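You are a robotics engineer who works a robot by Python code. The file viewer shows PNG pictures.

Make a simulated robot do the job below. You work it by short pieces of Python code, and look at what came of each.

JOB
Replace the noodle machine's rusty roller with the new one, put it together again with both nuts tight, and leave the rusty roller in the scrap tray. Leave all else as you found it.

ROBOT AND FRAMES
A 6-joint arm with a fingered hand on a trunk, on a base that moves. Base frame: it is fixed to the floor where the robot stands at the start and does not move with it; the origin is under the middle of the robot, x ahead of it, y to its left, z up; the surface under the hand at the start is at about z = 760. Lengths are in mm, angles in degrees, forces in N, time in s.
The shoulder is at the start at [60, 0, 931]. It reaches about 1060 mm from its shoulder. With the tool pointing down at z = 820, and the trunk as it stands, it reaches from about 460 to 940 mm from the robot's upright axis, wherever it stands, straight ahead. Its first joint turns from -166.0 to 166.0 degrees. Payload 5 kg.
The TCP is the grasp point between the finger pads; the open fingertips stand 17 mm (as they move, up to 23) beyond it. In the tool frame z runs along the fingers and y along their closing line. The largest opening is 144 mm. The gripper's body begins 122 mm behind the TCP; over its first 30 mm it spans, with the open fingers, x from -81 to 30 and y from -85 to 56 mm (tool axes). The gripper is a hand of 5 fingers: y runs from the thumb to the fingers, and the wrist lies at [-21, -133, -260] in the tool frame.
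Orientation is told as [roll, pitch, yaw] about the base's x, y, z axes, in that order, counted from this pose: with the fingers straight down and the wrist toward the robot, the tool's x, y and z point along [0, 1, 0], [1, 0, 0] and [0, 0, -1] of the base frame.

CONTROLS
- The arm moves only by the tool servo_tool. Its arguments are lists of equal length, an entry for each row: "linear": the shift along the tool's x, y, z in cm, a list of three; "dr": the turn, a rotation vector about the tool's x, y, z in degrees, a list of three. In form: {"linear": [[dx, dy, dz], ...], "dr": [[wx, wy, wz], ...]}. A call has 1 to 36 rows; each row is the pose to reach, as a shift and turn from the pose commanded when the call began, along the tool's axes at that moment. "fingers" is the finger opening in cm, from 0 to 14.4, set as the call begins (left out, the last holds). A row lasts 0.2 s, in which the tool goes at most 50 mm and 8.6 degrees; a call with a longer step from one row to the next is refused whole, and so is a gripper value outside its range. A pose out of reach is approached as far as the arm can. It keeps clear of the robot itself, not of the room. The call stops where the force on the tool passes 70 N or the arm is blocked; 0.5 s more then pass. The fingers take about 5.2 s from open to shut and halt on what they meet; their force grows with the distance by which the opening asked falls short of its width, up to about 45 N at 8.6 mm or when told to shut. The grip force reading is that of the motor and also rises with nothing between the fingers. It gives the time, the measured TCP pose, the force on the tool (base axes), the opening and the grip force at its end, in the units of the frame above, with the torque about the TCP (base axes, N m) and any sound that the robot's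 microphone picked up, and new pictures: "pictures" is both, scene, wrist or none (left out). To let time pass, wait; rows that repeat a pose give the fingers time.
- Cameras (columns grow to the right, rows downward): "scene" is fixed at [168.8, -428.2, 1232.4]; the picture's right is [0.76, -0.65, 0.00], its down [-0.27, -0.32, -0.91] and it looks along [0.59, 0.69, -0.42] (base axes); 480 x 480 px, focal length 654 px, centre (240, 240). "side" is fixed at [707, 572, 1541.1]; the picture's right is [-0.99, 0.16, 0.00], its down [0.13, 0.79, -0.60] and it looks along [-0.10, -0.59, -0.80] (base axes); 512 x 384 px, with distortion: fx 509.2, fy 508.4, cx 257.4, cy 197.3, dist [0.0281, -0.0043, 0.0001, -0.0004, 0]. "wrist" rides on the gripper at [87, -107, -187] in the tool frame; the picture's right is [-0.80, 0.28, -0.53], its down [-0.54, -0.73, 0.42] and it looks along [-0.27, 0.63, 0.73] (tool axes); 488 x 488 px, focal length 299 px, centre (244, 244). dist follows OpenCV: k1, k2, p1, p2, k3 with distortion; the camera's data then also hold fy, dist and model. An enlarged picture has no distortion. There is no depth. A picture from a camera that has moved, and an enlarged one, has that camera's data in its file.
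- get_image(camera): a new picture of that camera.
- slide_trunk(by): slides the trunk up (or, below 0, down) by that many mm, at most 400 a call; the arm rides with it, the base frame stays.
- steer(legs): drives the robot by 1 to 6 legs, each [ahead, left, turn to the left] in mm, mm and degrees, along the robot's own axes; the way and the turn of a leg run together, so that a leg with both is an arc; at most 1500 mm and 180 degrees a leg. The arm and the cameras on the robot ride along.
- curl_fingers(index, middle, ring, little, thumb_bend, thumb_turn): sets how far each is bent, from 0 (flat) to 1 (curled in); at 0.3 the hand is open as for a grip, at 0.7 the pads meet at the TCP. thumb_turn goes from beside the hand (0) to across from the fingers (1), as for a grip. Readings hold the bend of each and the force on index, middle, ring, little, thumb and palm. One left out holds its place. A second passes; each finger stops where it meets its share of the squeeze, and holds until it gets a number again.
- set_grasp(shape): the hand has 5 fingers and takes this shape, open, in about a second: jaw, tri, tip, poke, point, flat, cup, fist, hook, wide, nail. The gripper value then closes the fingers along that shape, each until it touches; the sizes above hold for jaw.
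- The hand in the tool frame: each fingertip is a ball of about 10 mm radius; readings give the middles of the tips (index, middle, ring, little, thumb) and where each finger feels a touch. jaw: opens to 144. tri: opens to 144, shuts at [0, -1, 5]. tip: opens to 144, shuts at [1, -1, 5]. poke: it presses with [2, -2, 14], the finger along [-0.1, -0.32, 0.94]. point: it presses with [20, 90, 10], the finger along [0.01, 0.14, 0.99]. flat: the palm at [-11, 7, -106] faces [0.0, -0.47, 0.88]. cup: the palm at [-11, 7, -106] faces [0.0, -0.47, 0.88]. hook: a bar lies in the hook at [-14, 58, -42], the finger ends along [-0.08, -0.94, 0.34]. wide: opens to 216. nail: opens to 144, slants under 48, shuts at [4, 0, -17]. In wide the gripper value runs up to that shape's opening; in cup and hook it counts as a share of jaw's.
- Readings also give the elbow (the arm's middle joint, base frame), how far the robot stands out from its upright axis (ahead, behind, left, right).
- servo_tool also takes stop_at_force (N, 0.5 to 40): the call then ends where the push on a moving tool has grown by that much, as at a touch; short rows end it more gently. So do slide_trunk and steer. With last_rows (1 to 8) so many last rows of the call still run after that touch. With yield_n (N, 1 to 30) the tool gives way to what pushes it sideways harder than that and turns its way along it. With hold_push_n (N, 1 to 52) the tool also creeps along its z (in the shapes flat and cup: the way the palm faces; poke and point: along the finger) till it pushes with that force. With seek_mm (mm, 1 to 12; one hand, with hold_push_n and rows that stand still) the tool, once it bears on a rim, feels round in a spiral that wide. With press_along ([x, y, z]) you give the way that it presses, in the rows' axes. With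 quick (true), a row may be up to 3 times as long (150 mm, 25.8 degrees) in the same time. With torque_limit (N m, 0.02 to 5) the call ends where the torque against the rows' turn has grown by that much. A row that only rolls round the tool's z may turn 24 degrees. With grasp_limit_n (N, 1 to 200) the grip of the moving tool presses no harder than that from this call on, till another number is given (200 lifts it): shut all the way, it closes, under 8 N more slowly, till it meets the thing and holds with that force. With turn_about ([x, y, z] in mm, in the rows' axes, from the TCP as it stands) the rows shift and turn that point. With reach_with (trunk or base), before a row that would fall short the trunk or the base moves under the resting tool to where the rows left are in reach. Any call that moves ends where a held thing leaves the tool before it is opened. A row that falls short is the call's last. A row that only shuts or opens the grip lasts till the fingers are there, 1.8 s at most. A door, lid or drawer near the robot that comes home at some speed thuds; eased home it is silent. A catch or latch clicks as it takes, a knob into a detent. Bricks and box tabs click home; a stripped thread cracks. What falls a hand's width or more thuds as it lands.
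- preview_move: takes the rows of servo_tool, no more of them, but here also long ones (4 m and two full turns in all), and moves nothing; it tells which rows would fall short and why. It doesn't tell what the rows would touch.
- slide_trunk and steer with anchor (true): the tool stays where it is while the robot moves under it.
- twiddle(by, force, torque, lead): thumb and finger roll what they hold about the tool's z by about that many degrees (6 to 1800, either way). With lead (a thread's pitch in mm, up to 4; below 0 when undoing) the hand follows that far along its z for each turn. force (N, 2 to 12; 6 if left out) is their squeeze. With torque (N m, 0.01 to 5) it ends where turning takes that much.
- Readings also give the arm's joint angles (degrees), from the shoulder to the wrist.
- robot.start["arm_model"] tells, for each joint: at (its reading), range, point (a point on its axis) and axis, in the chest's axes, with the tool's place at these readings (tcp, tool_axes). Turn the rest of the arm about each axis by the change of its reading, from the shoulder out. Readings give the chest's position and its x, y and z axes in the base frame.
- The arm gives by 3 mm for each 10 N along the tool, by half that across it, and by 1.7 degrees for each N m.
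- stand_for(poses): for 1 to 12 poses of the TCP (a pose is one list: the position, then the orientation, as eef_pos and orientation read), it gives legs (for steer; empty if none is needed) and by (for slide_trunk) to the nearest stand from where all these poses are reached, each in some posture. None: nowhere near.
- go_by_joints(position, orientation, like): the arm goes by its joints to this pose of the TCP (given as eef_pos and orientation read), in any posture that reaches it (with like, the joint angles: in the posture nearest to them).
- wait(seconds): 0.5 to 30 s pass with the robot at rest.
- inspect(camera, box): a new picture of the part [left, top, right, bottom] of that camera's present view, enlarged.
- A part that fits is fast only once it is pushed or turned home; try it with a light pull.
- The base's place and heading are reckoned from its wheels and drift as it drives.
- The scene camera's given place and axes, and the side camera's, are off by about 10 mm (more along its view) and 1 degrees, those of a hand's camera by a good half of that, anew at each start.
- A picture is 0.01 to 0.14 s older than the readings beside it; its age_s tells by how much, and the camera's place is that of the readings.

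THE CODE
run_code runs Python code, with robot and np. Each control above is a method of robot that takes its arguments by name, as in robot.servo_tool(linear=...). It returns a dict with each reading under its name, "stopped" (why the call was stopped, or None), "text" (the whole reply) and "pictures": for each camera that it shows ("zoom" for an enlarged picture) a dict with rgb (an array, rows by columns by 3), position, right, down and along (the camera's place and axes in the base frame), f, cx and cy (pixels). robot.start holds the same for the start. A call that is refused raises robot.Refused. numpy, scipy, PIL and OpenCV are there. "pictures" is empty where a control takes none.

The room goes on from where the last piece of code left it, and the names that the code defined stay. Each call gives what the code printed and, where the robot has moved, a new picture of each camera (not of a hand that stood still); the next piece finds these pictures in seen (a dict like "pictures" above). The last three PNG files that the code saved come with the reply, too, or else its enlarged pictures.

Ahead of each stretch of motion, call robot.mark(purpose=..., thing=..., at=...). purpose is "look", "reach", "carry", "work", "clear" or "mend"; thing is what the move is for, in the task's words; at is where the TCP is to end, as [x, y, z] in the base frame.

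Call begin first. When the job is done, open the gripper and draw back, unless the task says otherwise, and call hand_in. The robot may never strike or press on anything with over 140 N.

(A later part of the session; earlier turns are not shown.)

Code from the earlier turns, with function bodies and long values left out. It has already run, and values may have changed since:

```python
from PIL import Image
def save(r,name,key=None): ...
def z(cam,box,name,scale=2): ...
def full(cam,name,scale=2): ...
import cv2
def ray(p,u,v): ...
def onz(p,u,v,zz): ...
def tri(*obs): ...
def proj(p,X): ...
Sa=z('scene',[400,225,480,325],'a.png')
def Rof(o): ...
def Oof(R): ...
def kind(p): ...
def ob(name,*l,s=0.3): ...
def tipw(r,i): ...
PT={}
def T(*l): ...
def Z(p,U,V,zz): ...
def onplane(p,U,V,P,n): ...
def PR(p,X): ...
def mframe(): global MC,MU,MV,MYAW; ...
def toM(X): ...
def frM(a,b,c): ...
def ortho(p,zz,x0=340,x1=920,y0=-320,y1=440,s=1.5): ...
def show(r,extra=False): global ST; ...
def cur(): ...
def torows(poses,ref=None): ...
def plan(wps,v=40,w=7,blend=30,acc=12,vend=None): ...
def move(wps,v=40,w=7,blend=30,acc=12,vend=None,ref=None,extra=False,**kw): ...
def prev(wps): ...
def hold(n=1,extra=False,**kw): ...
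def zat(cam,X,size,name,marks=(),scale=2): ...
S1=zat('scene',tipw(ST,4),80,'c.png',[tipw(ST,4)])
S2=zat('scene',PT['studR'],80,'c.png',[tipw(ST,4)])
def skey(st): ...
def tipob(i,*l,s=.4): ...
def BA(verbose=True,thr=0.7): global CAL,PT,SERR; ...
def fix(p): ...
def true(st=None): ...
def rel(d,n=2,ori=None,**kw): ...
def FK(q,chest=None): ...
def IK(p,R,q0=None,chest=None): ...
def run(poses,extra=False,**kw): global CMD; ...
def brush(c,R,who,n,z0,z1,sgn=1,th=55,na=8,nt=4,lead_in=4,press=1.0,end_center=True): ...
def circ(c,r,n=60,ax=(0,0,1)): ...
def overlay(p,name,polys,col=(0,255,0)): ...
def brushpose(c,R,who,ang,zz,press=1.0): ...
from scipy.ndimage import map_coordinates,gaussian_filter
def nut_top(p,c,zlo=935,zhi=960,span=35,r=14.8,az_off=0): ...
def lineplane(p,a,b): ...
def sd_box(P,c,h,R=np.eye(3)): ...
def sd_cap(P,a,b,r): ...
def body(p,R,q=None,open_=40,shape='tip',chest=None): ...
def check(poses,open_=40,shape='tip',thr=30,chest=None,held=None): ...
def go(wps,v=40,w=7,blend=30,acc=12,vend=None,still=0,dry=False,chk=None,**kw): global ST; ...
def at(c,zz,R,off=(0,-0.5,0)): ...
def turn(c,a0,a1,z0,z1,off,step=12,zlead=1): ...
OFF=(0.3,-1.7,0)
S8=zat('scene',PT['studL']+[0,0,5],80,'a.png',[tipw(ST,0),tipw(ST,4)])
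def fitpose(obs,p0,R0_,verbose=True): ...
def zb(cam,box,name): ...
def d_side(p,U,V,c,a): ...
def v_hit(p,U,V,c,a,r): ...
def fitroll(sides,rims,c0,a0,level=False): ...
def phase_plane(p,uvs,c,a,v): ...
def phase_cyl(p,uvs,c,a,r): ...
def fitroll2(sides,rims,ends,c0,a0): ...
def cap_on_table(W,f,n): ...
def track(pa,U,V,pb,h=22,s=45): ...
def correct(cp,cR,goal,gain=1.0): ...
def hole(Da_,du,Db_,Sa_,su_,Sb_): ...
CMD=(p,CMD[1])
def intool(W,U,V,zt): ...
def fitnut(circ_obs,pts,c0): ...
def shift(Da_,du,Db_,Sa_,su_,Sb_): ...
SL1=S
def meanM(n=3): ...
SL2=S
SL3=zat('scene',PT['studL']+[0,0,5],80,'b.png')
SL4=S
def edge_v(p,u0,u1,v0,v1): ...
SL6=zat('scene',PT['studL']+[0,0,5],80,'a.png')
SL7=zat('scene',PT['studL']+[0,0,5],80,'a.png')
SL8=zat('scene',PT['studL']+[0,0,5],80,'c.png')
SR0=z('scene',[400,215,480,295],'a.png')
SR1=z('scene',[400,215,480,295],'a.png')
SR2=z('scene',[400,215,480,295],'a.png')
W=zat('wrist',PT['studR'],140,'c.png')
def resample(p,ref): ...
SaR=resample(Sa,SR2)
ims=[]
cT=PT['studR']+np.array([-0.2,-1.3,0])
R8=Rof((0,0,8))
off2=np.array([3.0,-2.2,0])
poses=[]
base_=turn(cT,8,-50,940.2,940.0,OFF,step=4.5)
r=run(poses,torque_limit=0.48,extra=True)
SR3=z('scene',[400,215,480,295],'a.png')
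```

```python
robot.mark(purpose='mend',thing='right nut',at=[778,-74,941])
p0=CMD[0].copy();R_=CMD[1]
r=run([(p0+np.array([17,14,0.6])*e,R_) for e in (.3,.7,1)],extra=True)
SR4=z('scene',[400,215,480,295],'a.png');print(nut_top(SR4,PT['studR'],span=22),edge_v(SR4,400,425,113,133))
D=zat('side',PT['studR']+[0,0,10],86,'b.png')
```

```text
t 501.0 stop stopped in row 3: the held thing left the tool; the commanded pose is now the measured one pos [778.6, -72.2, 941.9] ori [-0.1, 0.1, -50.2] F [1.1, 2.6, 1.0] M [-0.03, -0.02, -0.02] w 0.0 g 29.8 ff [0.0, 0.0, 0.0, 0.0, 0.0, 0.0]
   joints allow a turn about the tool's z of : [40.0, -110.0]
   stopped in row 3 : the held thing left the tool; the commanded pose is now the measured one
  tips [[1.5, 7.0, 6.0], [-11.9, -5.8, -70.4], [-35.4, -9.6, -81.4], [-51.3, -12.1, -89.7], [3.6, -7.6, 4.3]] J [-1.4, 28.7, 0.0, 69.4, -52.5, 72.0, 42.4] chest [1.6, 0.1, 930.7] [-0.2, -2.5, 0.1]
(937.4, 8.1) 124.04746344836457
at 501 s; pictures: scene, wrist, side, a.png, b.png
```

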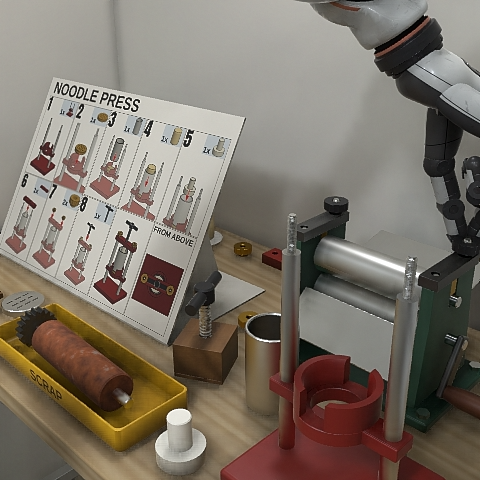

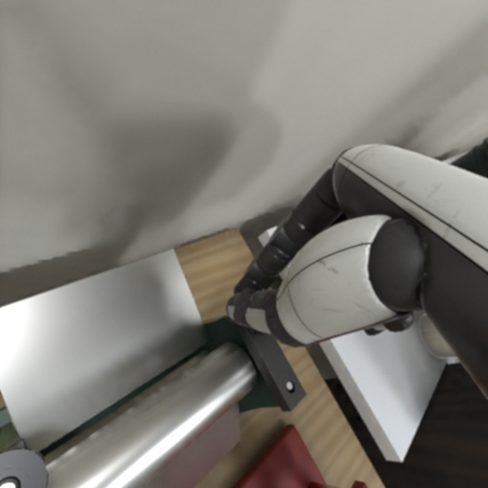

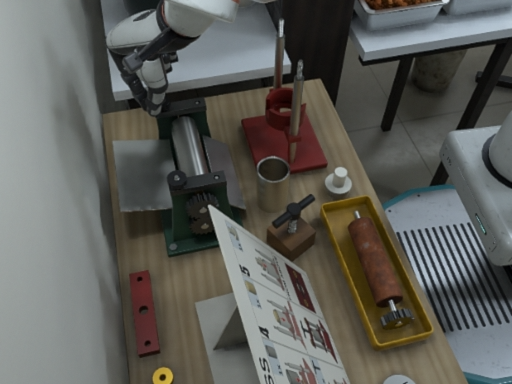

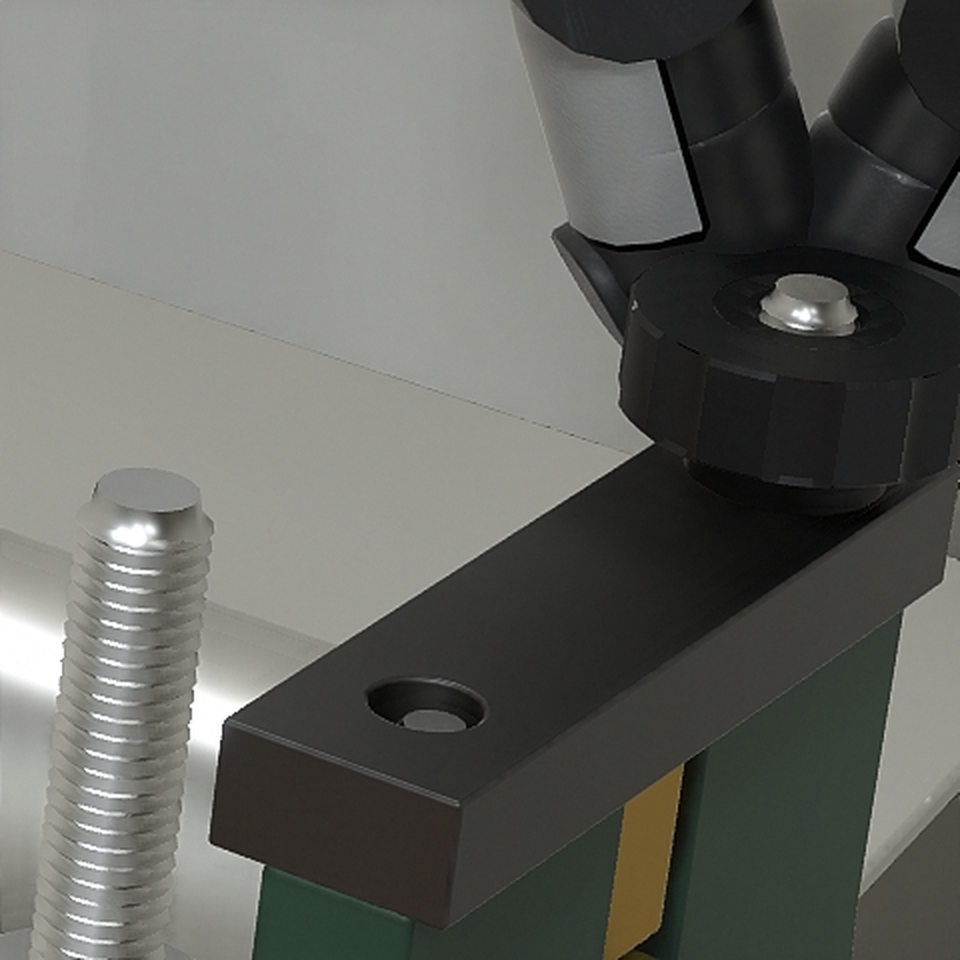

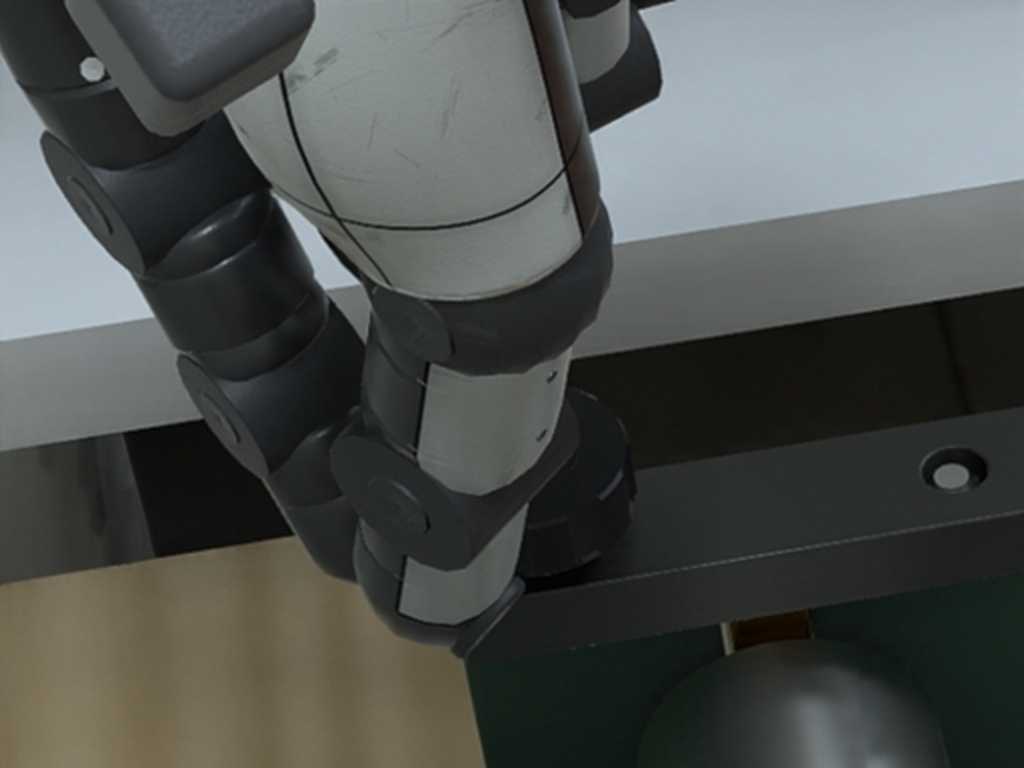

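```python
p0=CMD[0].copy();R_=Rof((0,0,-50))
r=run([(p0+R_[:,0]*7*e,R_) for e in (.6,1,1,1,1,1,1,1)],fingers=4.0,extra=True)
SR5=z('scene',[400,215,480,295],'a.png');print(nut_top(SR5,PT['studR'],span=22),edge_v(SR5,400,425,113,133))
ims=[]
for n,p in [('Sa',SaR),('SR2',SR2),('SR4',SR4),('SR5',SR5)]:
    print(n,round(edge_v(p,400,425,113,133),3),round(edge_v(p,380,400,111,131),3),round(edge_v(p,425,450,118,140),3))
    c=p['rgb'][110:270,300:480].astype(float);c=np.clip((c/80)**.8*255,0,255).astype(np.uint8);ims.append(np.array(Image.fromarray(c).resize((540,480),Image.LANCZOS)))
Image.fromarray(np.vstack([np.hstack(ims[:2]),np.hstack(ims[2:4])])).save('b.png')
```

```text
t 503.4 stop None pos [782.9, -69.6, 942.4] ori [-0.1, 0.0, -50.2] F [0.3, 0.0, 0.0] M [0.01, 0.02, -0.02] w 40.2 g 0.1 ff [0.1, 0.0, 0.1, 0.1, 0.0, 0.0]
   mean force : [0.01, -0.04, -0.02]
   joints allow a turn about the tool's z of : [40.0, -110.0]
  tips [[-0.2, 29.9, 5.6], [-12.3, -5.0, -65.8], [-34.5, -10.2, -78.7], [-51.9, -11.2, -87.5], [-0.3, -31.5, 4.9]] J [-1.7, 29.5, 0.0, 68.2, -52.7, 72.5, 42.2] chest [1.6, -0.1, 930.7] [-0.2, -2.5, 0.1]
   meas-cmd [-1.1 -1.9  0.5]
(937.5, 71.7) 123.51835310481287
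Sa 123.478 121.148 128.475
SR2 123.739 121.411 128.732
SR4 124.047 119.926 126.854
SR5 123.518 121.403 128.83
at 503 s; pictures: scene, wrist, side, a.png, b.png
```

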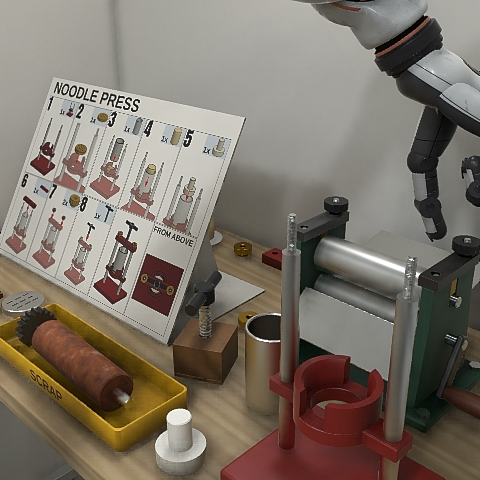

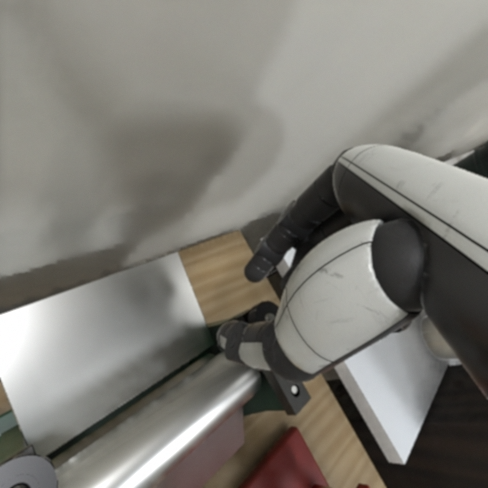

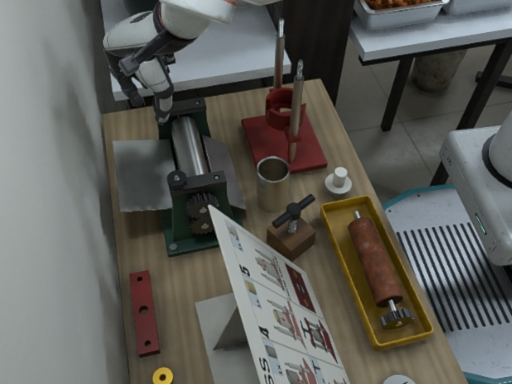

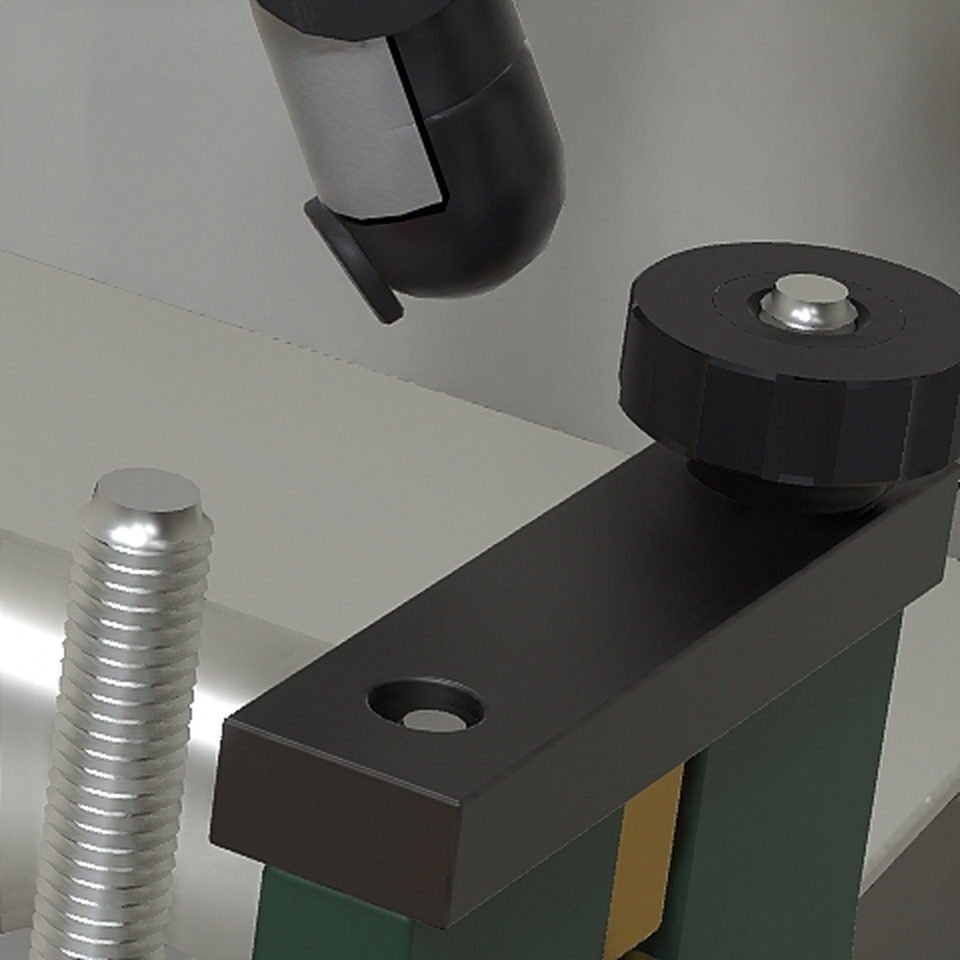

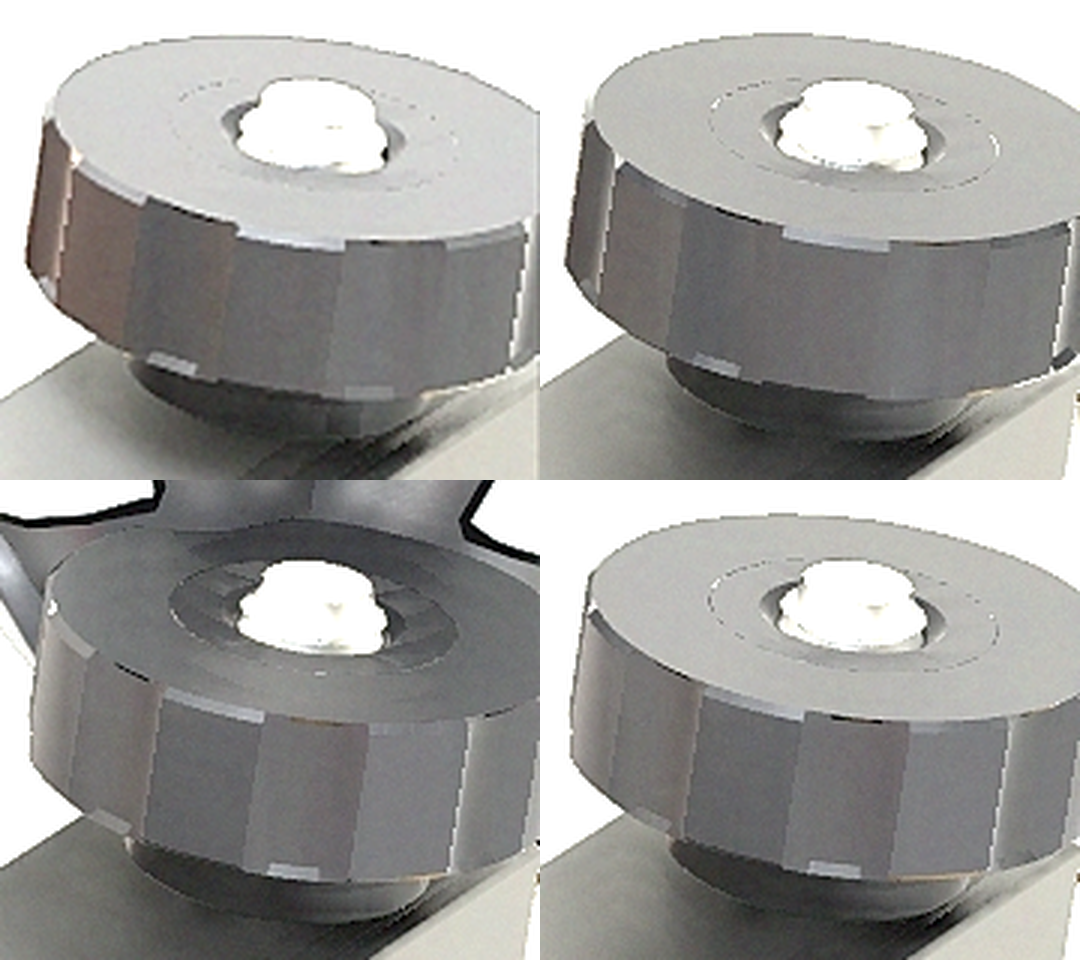

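```python
def edge_g(p,u0,u1,v0,v1,sign=1,sig=1.2):
    g=gaussian_filter((p['rgb'].astype(float).mean(2)/255)**2.2,(sig,.5));d=-sign*np.gradient(g,axis=0)[v0:v1,u0:u1];out=[]
    for j in range(d.shape[1]):
        i=int(np.clip(d[:,j].argmax(),1,len(d)-2));l,c,r_=d[i-1:i+2,j];out.append(v0+i+.5*(l-r_)/(l-2*c+r_))
    return float(np.mean(out))
print('left: nut far rim, stud top, cap edge')
ref=None
for n,p in [('S8',S8),('SL1',SL1),('SL2',SL2),('SL3',SL3),('SL4',SL4),('SL6',SL6),('SL7',SL7),('SL8',SL8)]:
    v=np.array([edge_g(p,207,263,242,256),edge_g(p,228,246,255,263,-1),edge_g(p,140,180,330,365)]);ref=v if ref is None else ref
    print(n,(v-ref).round(2))
print('right');ref=None
for n,p in [('Sa',SaR),('SR0',SR0),('SR1',SR1),('SR2',SR2),('SR5',SR5)]:
    v=np.array([edge_g(p,396,450,114,136),edge_g(p,380,450,114,136),edge_g(p,394,416,132,143,-1),edge_g(p,200,280,232,320)]);ref=v if ref is None else ref
    print(n,(v-ref).round(2))
for n in ['Sa','Sb','Sc','Sd','Se','S1','S2','S4','S5','S9']:
    p=globals()[n];print(n,p['f'],PR(p,PT['studR']).round(0),PR(p,PT['studL']).round(0))
```

```text
left: nut far rim, stud top, cap edge
S8 [0. 0. 0.]
SL1 [ 0.2   0.   -0.65]
SL2 [ 0.58  0.   -0.55]
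SL3 [ 0.4   0.   -2.06]
SL4 [ 0.85  0.   -0.45]
SL6 [ 0.9  -0.01 -0.51]
SL7 [ 0.22  0.01 -0.84]
SL8 [ 0.24  0.01 -0.89]
right
Sa [0. 0. 0. 0.]
SR0 [-0.46 -0.73 -0.21 -4.02]
SR1 [ 0.93  0.88 -0.19 -3.59]
SR2 [ 0.33  0.29 -0.2  -3.85]
SR5 [ 0.35  0.32 -0.19 -3.82]
Sa 3136.7 [841. 134.] [-418. -249.]
Sb 3920.8 [2191.  588.] [617. 108.]
Sc 2613.9 [1101.  712.] [ 51. 392.]
Sd 2613.9 [2141.  152.] [1091. -168.]
Se 1568.3 [1812. -197.] [1183. -389.]
S1 3920.8 [811. 612.] [-763.  132.]
S2 3920.8 [811. 480.] [-763.    0.]
S4 3920.8 [811. 468.] [-763.  -12.]
S5 2091.1 [ 880. 1529.] [  41. 1274.]
S9 3920.8 [2047. 1104.] [473. 624.]
at 503 s; pictures: none, as the robot has not moved
```

```python
robot.mark(purpose='mend',thing='right nut',at=[763,-85,940])
cT=PT['studR']+np.array([-0.1,-1.0,0])
p1=CMD[0].copy();R1=Rof((0,0,-42));p2=at(cT,940.6,R1,OFF);poses=[]
for e,a in ((.2,-50),(.55,-49),(.88,-46),(1,-42)): poses.append((p1+(p2-p1)*e,Rof((0,0,a))))
poses+=turn(cT,-42,0,940.6,939.6,OFF,step=12)
check(poses,thr=50)
r=run(poses,extra=True)
W=zat('wrist',PT['studR'],120,'c.png',marks=[PT['studR']]);D=zat('side',PT['studR']+[0,0,10],86,'b.png');S=z('scene',[400,215,480,295],'a.png')
```

```text
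ikerr 0.0 minJ3 69 q [ 11.  22.  80.  -3.  49. -28.] {'wall': (46, 'index', 8), 'cheekR': (2, 'thumb', 8), 'studR': (12, 'thumb', 2)}
t 505.7 stop None pos [764.5, -89.0, 939.8] ori [-0.1, -0.1, 0.3] F [1.5, 1.2, 0.4] M [-0.03, 0.04, 0.01] w 40.3 g 0.1 ff [0.0, 0.0, 0.1, 0.0, 0.0, 0.0]
   joints allow a turn about the tool's z of : [100.0, -70.0]
  tips [[-0.2, 29.9, 5.6], [-12.3, -5.0, -65.8], [-34.5, -10.2, -78.7], [-51.9, -11.2, -87.5], [-0.3, -31.5, 4.9]] J [11.0, 22.0, 0.0, 79.5, -2.8, 49.3, -29.6] chest [1.5, -0.4, 930.7] [-0.2, -2.6, 0.1]
   meas-cmd [ 1.1 -3.6  0.2]
c.png [761.8 -84.1 939.8] [487.7 491.9]
at 506 s; pictures: scene, wrist, side, c.png, b.png, a.png
```

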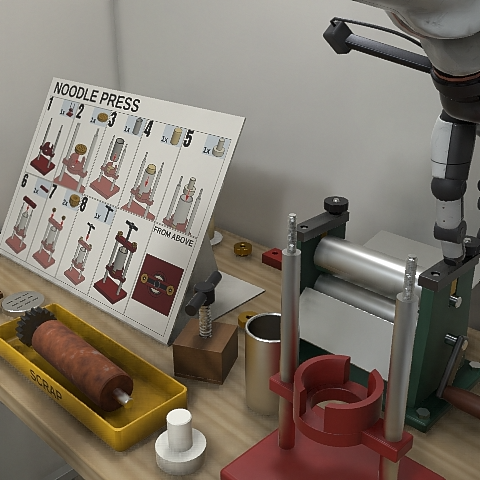

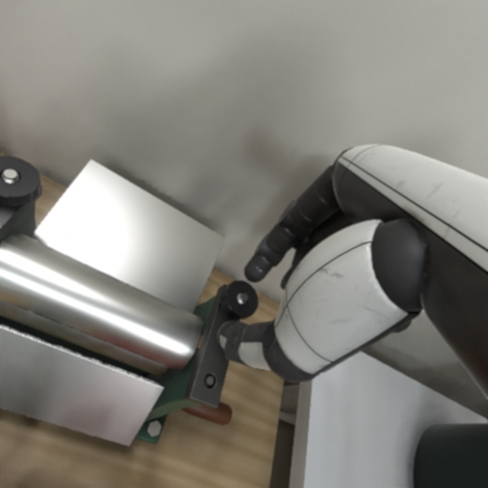

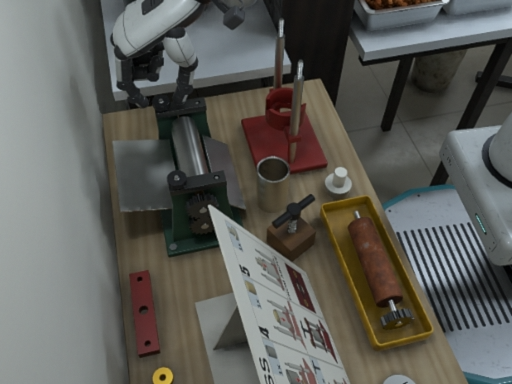

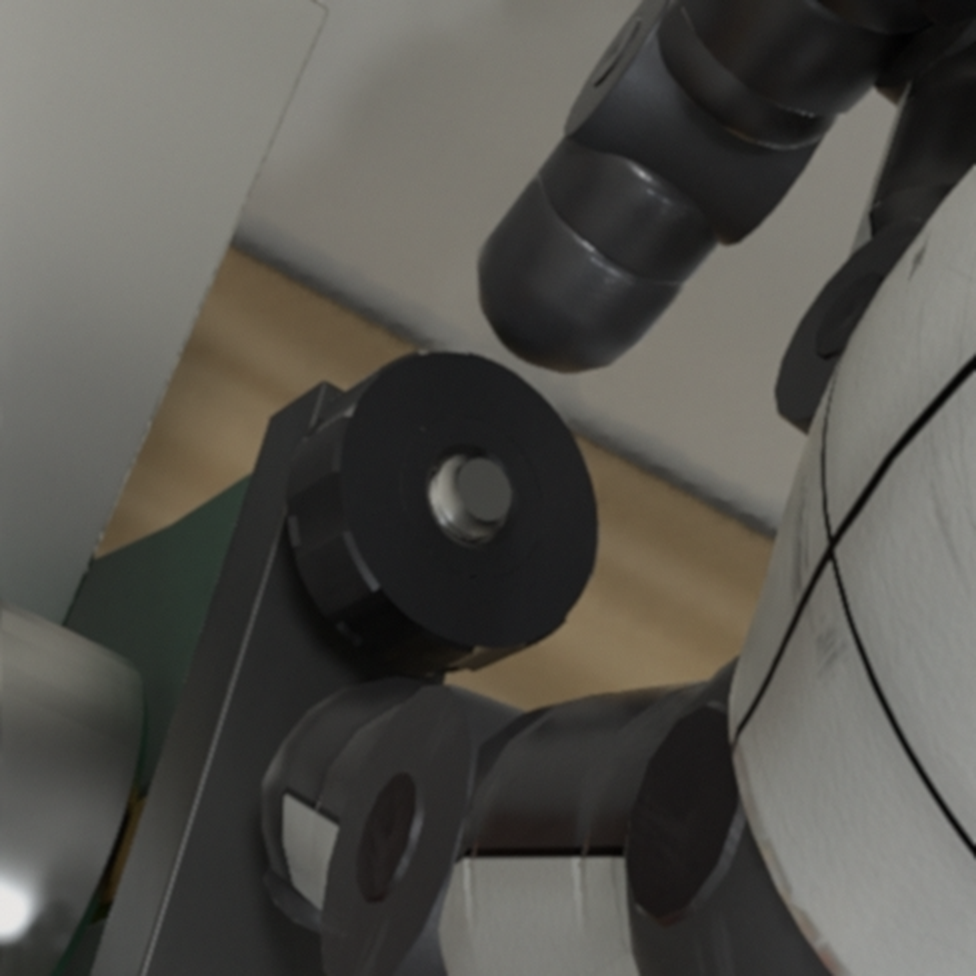

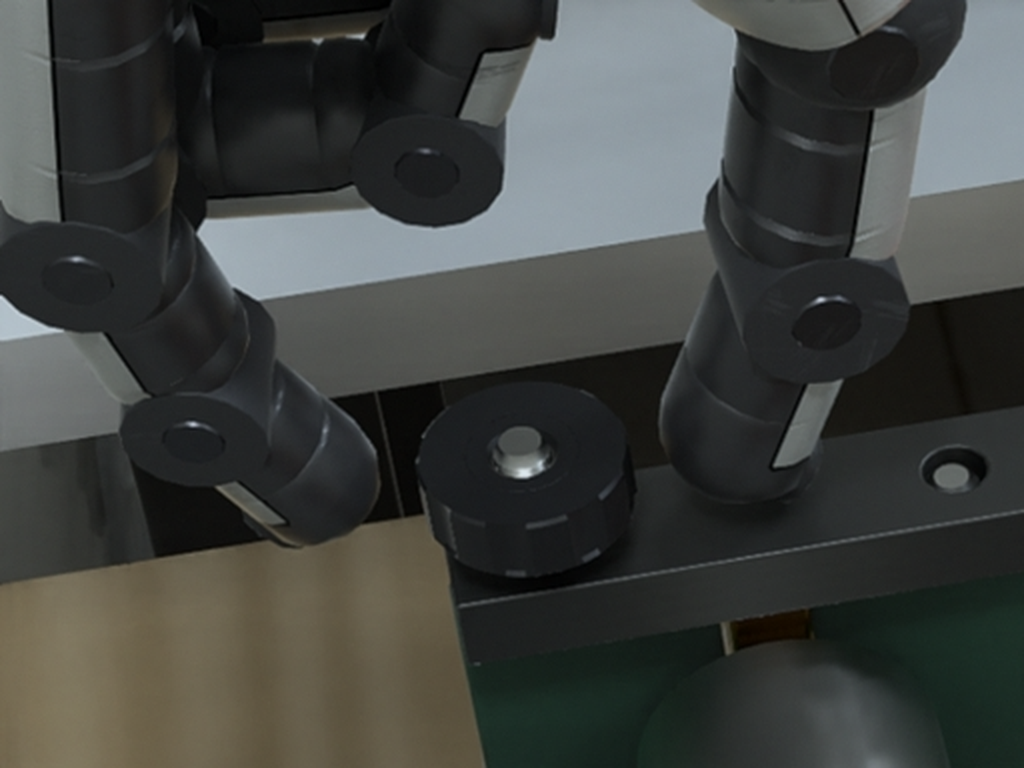

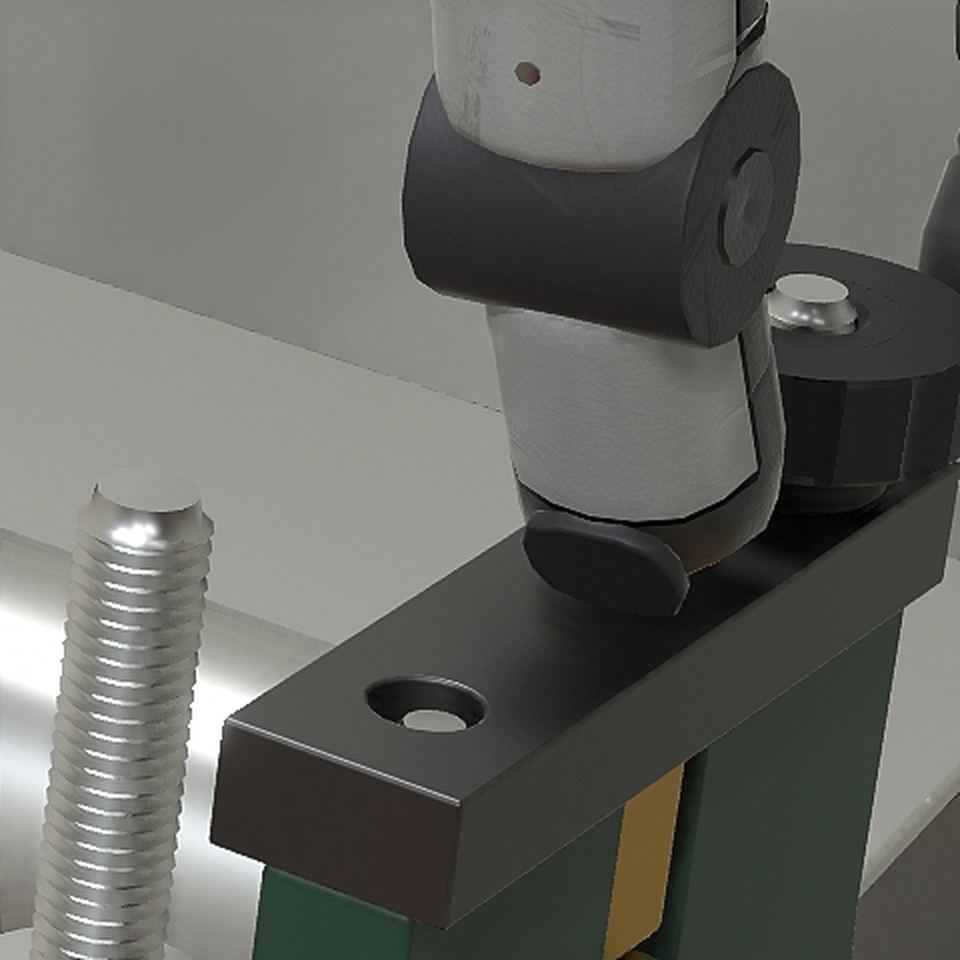

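```python
n_=intool(W,483,488,0.0);print(n_)
R0_=Rof((0,0,0));want=np.array([1.6,-1.5,0]);d_=R0_@(np.array([n_[0],n_[1],0])-want);print(d_)
p_=CMD[0]+d_
r=run([(p_,R0_)]*8,fingers=0,grasp_limit_n=10,extra=True)
W=zat('wrist',PT['studR'],120,'c.png',marks=[PT['studR']]);D=zat('side',PT['studR']+[0,0,10],86,'b.png')
```

```text
[ 5.48 -2.57 -0.  ]
[-1.07  3.88  0.  ]
t 507.7 stop None pos [760.7, -83.5, 940.3] ori [0.1, -0.3, 0.3] F [1.5, -0.2, -0.2] M [-0.02, -0.04, 0.08] w 23.2 g 10.5 ff [9.8, 0.0, 0.0, 0.1, 8.3, 0.1]
   mean force : [0.79, 0.11, 0.57]
   touch : [[-1.3, 14.9, 6.3], None, None, None, [1.3, -14.3, 3.9]]
   joints allow a turn about the tool's z of : [100.0, -70.0]
  tips [[0.3, 22.1, 6.2], [-11.6, -4.2, -79.6], [-35.4, -9.1, -91.7], [-52.4, -8.5, -97.8], [0.2, -23.1, 4.1]] J [10.6, 21.5, 0.0, 80.3, -2.8, 48.9, -29.0] chest [1.5, -0.3, 930.7] [-0.2, -2.6, 0.1]
   meas-cmd [-1.6 -2.   0.7]
c.png [761.8 -84.1 939.8] [487.5 490. ]
at 508 s; pictures: scene, wrist, side, c.png, b.png
```

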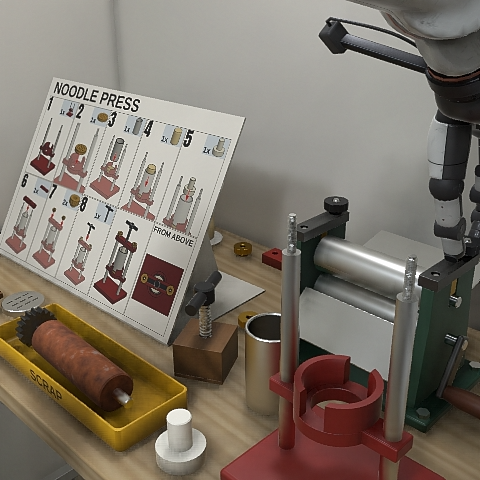

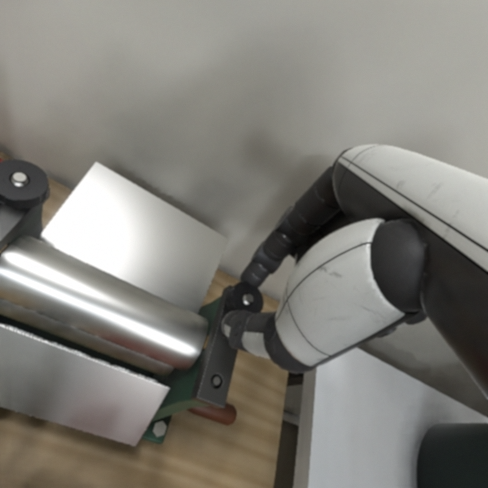

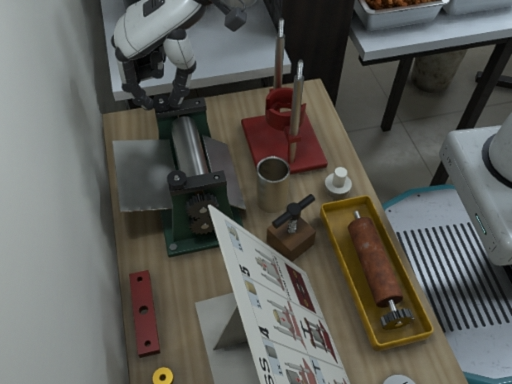

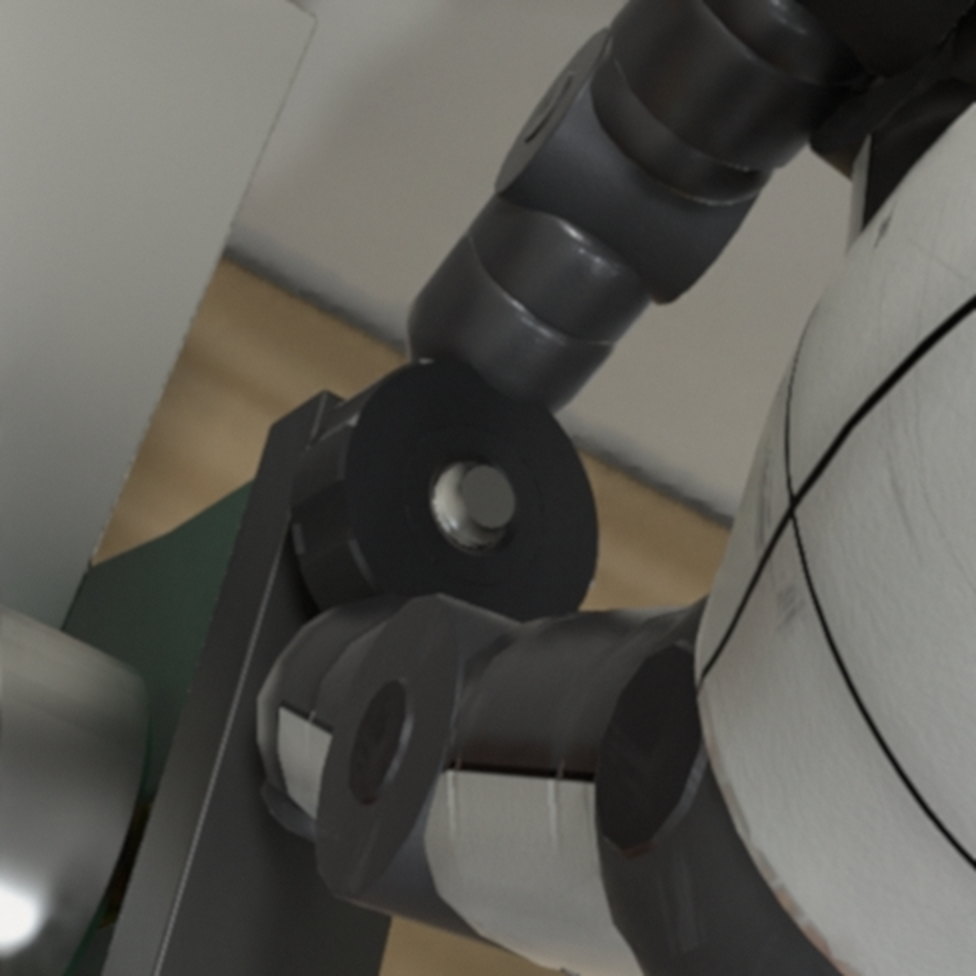

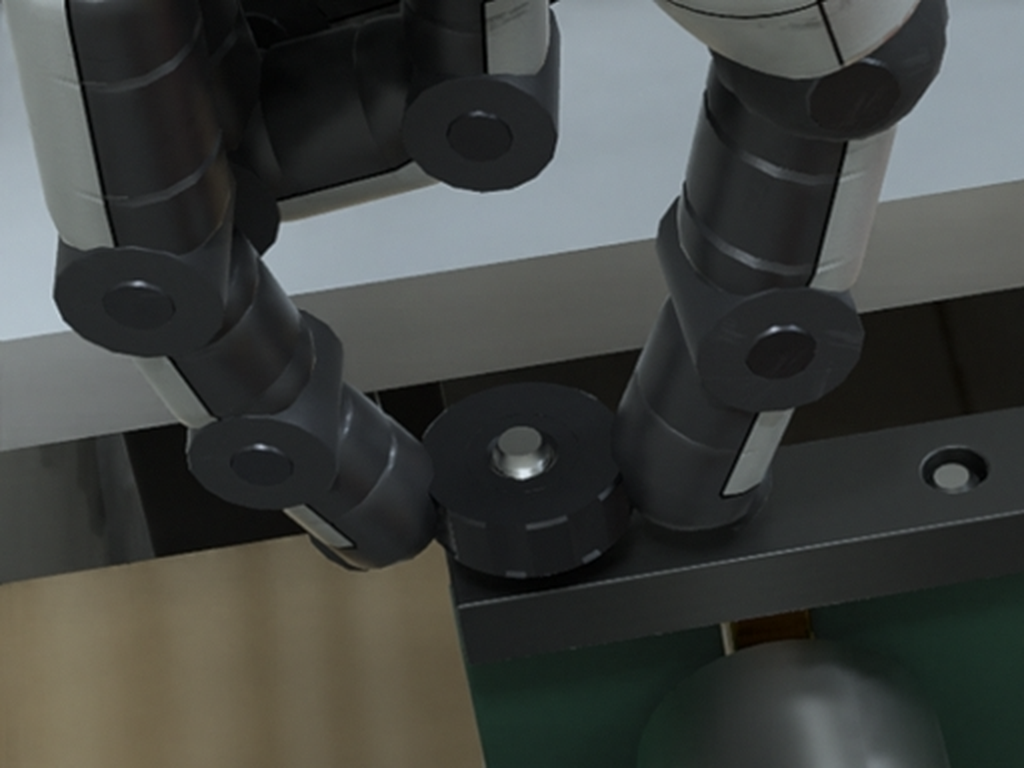

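```python
robot.mark(purpose='work',thing='right nut',at=[762,-84,940])
cC=PT['studR']+np.array([0.3,2.5,0]);o0=R0_.T@(np.array([cC[0],cC[1],CMD[0][2]])-CMD[0]);o1=np.array([1.5,-1.0,0]);zc=CMD[0][2];poses=[CMD]*2
base_=turn(cC,0,-46,zc,zc-0.3,o0,step=4.5)
for i,(p,R) in enumerate(base_):
    e=min(1,(i+1)/6);poses.append((at(cC,p[2],R,o0*(1-e)+o1*e),R))
r=run(poses,fingers=0,grasp_limit_n=30,torque_limit=0.42,stop_at_force=14,extra=True)
SR6=z('scene',[400,215,480,295],'a.png');print(nut_top(SR6,PT['studR'],span=22),edge_v(SR6,400,425,113,133))
D=zat('side',PT['studR']+[0,0,10],86,'b.png')
```

```text
t 509.5 stop stopped in row 7: the force on the tool changed by as much as was asked; the commanded pose now lies on the row's line, as far along as the tool got pos [762.4, -65.7, 939.2] ori [1.3, 0.2, -7.8] F [11.1, 28.5, 0.1] M [0.08, -0.04, 0.21] w 13.0 g 29.9 ff [45.1, 0.1, 0.0, 0.0, 0.0, 0.0]
   touch : [[-0.5, 6.6, 2.3], None, None, None, None]
   joints allow a turn about the tool's z of : [90.0, -80.0]
   stopped in row 7 : the force on the tool changed by as much as was asked; the commanded pose now lies on the row's line, as far along as the tool got
  tips [[2.5, 10.1, 3.2], [-13.1, -3.2, -83.1], [-36.2, -6.0, -93.0], [-53.0, -8.7, -99.9], [5.9, -0.9, -1.6]] J [8.0, 20.4, 0.0, 81.9, -10.7, 47.5, -12.8] chest [2.3, 2.5, 930.3] [0.2, -2.3, 0.2]
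(937.35, 75.1) 124.97130793911175
at 509 s; pictures: scene, wrist, side, a.png, b.png
```

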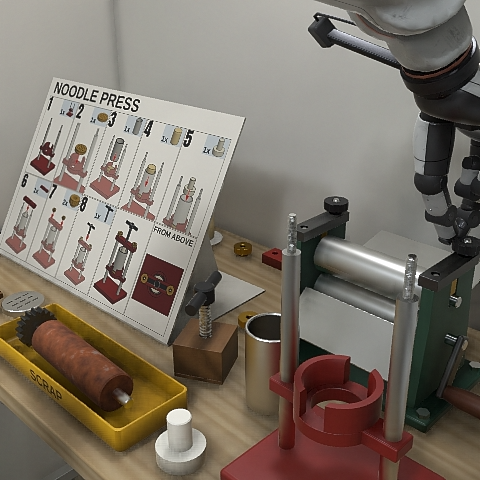

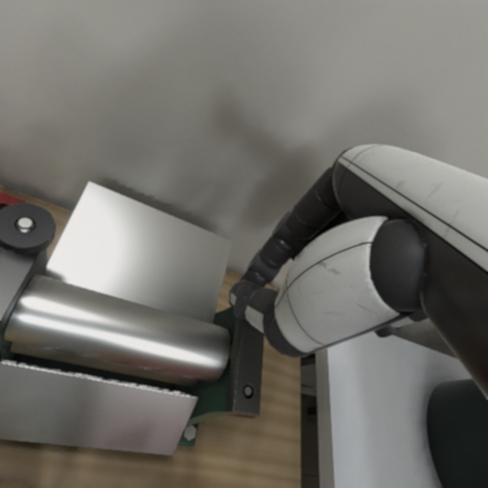

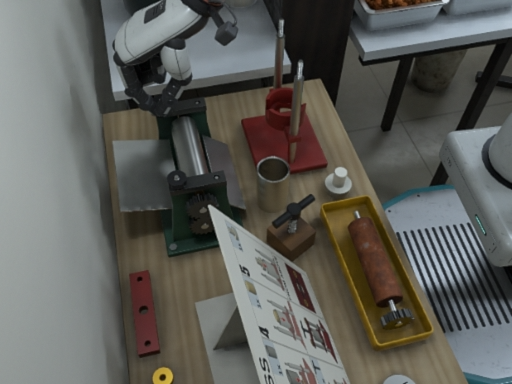

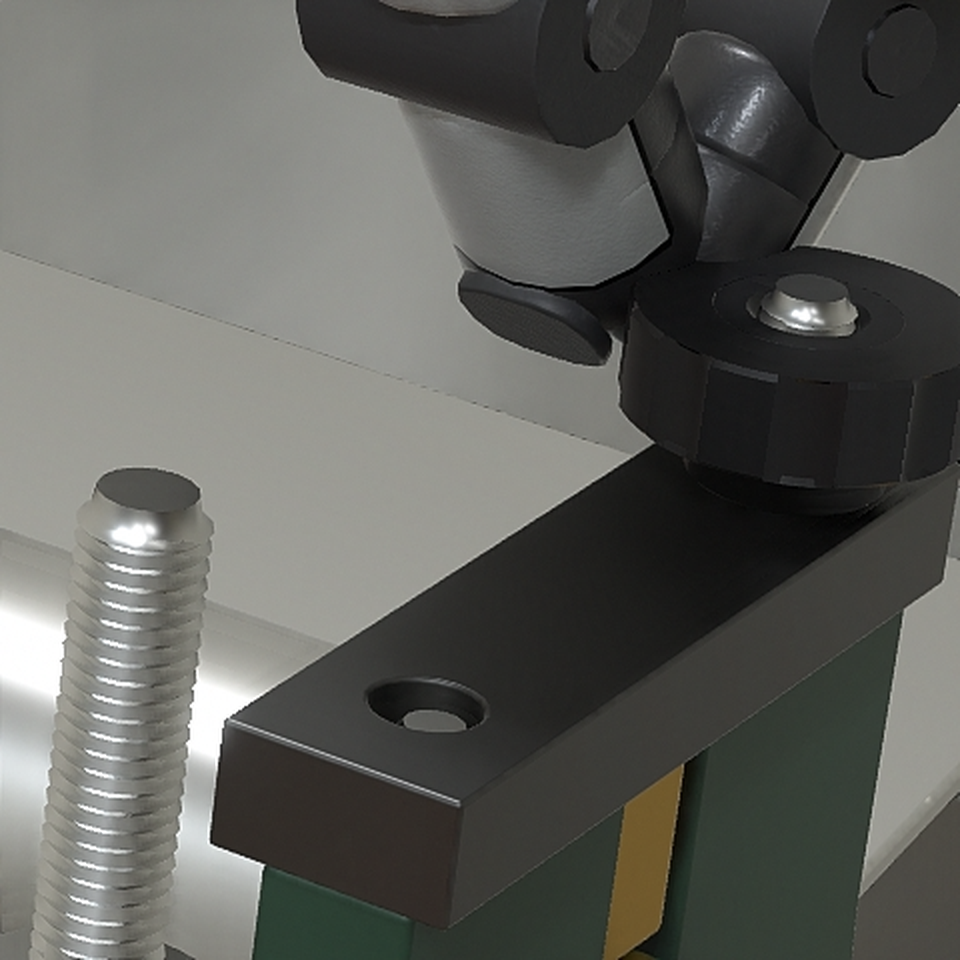

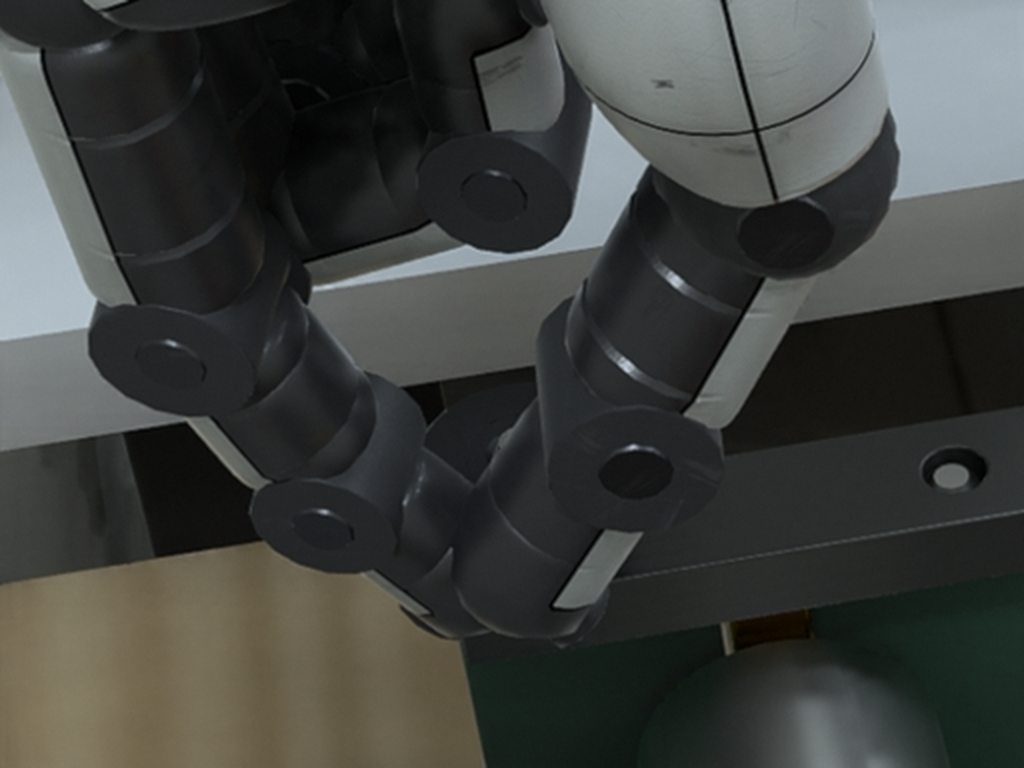

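```python
robot.mark(purpose='mend',thing='right nut',at=[765,-57,941])
R_=Rof((0,0,-7.8));CMD=(at(PT['studR'],939.6,R_,(1.3,-0.9,0)),R_);p0=CMD[0].copy()
r=run([(p0+np.array([3,28,1.0])*e,R_) for e in (.3,.7,1)],extra=True)
if np.hypot(*r['wrist_force'][:2])<8:
    r=run([(np.array([765.5,-56.5,940.8]),R_)]*8,fingers=4.0,extra=True)
SR7=z('scene',[400,215,480,295],'a.png');D=zat('side',PT['studR']+[0,0,10],86,'b.png')
ref=None
for n,p in [('S1',resample(S1,SR2)),('S2',resample(S2,SR2)),('SR0',SR0),('SR1',SR1),('SR2',SR2),('SR5',SR5),('SR6',SR6),('SR7',SR7)]:
    v=np.array([edge_g(p,402,470,114,146),edge_g(p,380,450,114,136),edge_g(p,394,416,132,143,-1),edge_g(p,360,450,176,196,1,.8)]);ref=v if ref is None else ref
    print(n,(v-ref).round(2))
```

```text
t 510.5 stop stopped in row 3: the held thing left the tool; the commanded pose is now the measured one pos [763.7, -54.3, 940.0] ori [0.6, 0.1, -8.4] F [0.5, -0.2, 0.0] M [0.02, 0.0, 0.01] w 0.0 g 20.3 ff [0.0, 0.0, 0.0, 0.0, 0.1, 0.0]
   joints allow a turn about the tool's z of : [90.0, -80.0]
   stopped in row 3 : the held thing left the tool; the commanded pose is now the measured one
  tips [[1.8, 10.2, 5.9], [-13.2, -5.1, -67.6], [-35.0, -10.0, -78.5], [-52.2, -12.5, -88.6], [-0.5, -9.7, 4.3]] J [5.9, 20.5, 0.0, 81.5, -14.1, 47.8, -8.8] chest [1.5, -0.4, 930.5] [-0.3, -2.9, 0.1]
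t 512.3 stop None pos [765.8, -55.7, 939.9] ori [-0.1, 0.1, -7.9] F [-0.7, 0.9, 0.5] M [0.0, 0.03, -0.01] w 38.3 g 0.1 ff [0.0, 0.1, 0.0, 0.1, 0.1, 0.0]
   mean force : [-0.01, -0.2, -0.09]
   joints allow a turn about the tool's z of : [90.0, -80.0]
  tips [[0.2, 31.3, 5.9], [-11.8, -4.5, -67.4], [-35.0, -10.0, -78.5], [-50.5, -11.3, -88.6], [-0.2, -30.9, 4.8]] J [5.9, 20.8, 0.0, 80.9, -14.5, 48.1, -9.5] chest [1.6, -0.1, 930.5] [-0.2, -2.6, 0.1]
   meas-cmd [ 0.3  0.8 -0.9]
S1 [0. 0. 0. 0.]
S2 [ 1.68 -0.03  8.41 -2.71]
SR0 [-0.5  -0.77 -0.03 -0.49]
SR1 [-1.05  0.84 -0.01  0.92]
SR2 [ 0.3   0.26 -0.01  0.21]
SR5 [ 0.3   0.29 -0.01 -0.4 ]
SR6 [1.14 1.36 0.11 0.37]
SR7 [-0.95  0.92  0.03  1.18]
at 512 s; pictures: scene, wrist, side, a.png, b.png
```

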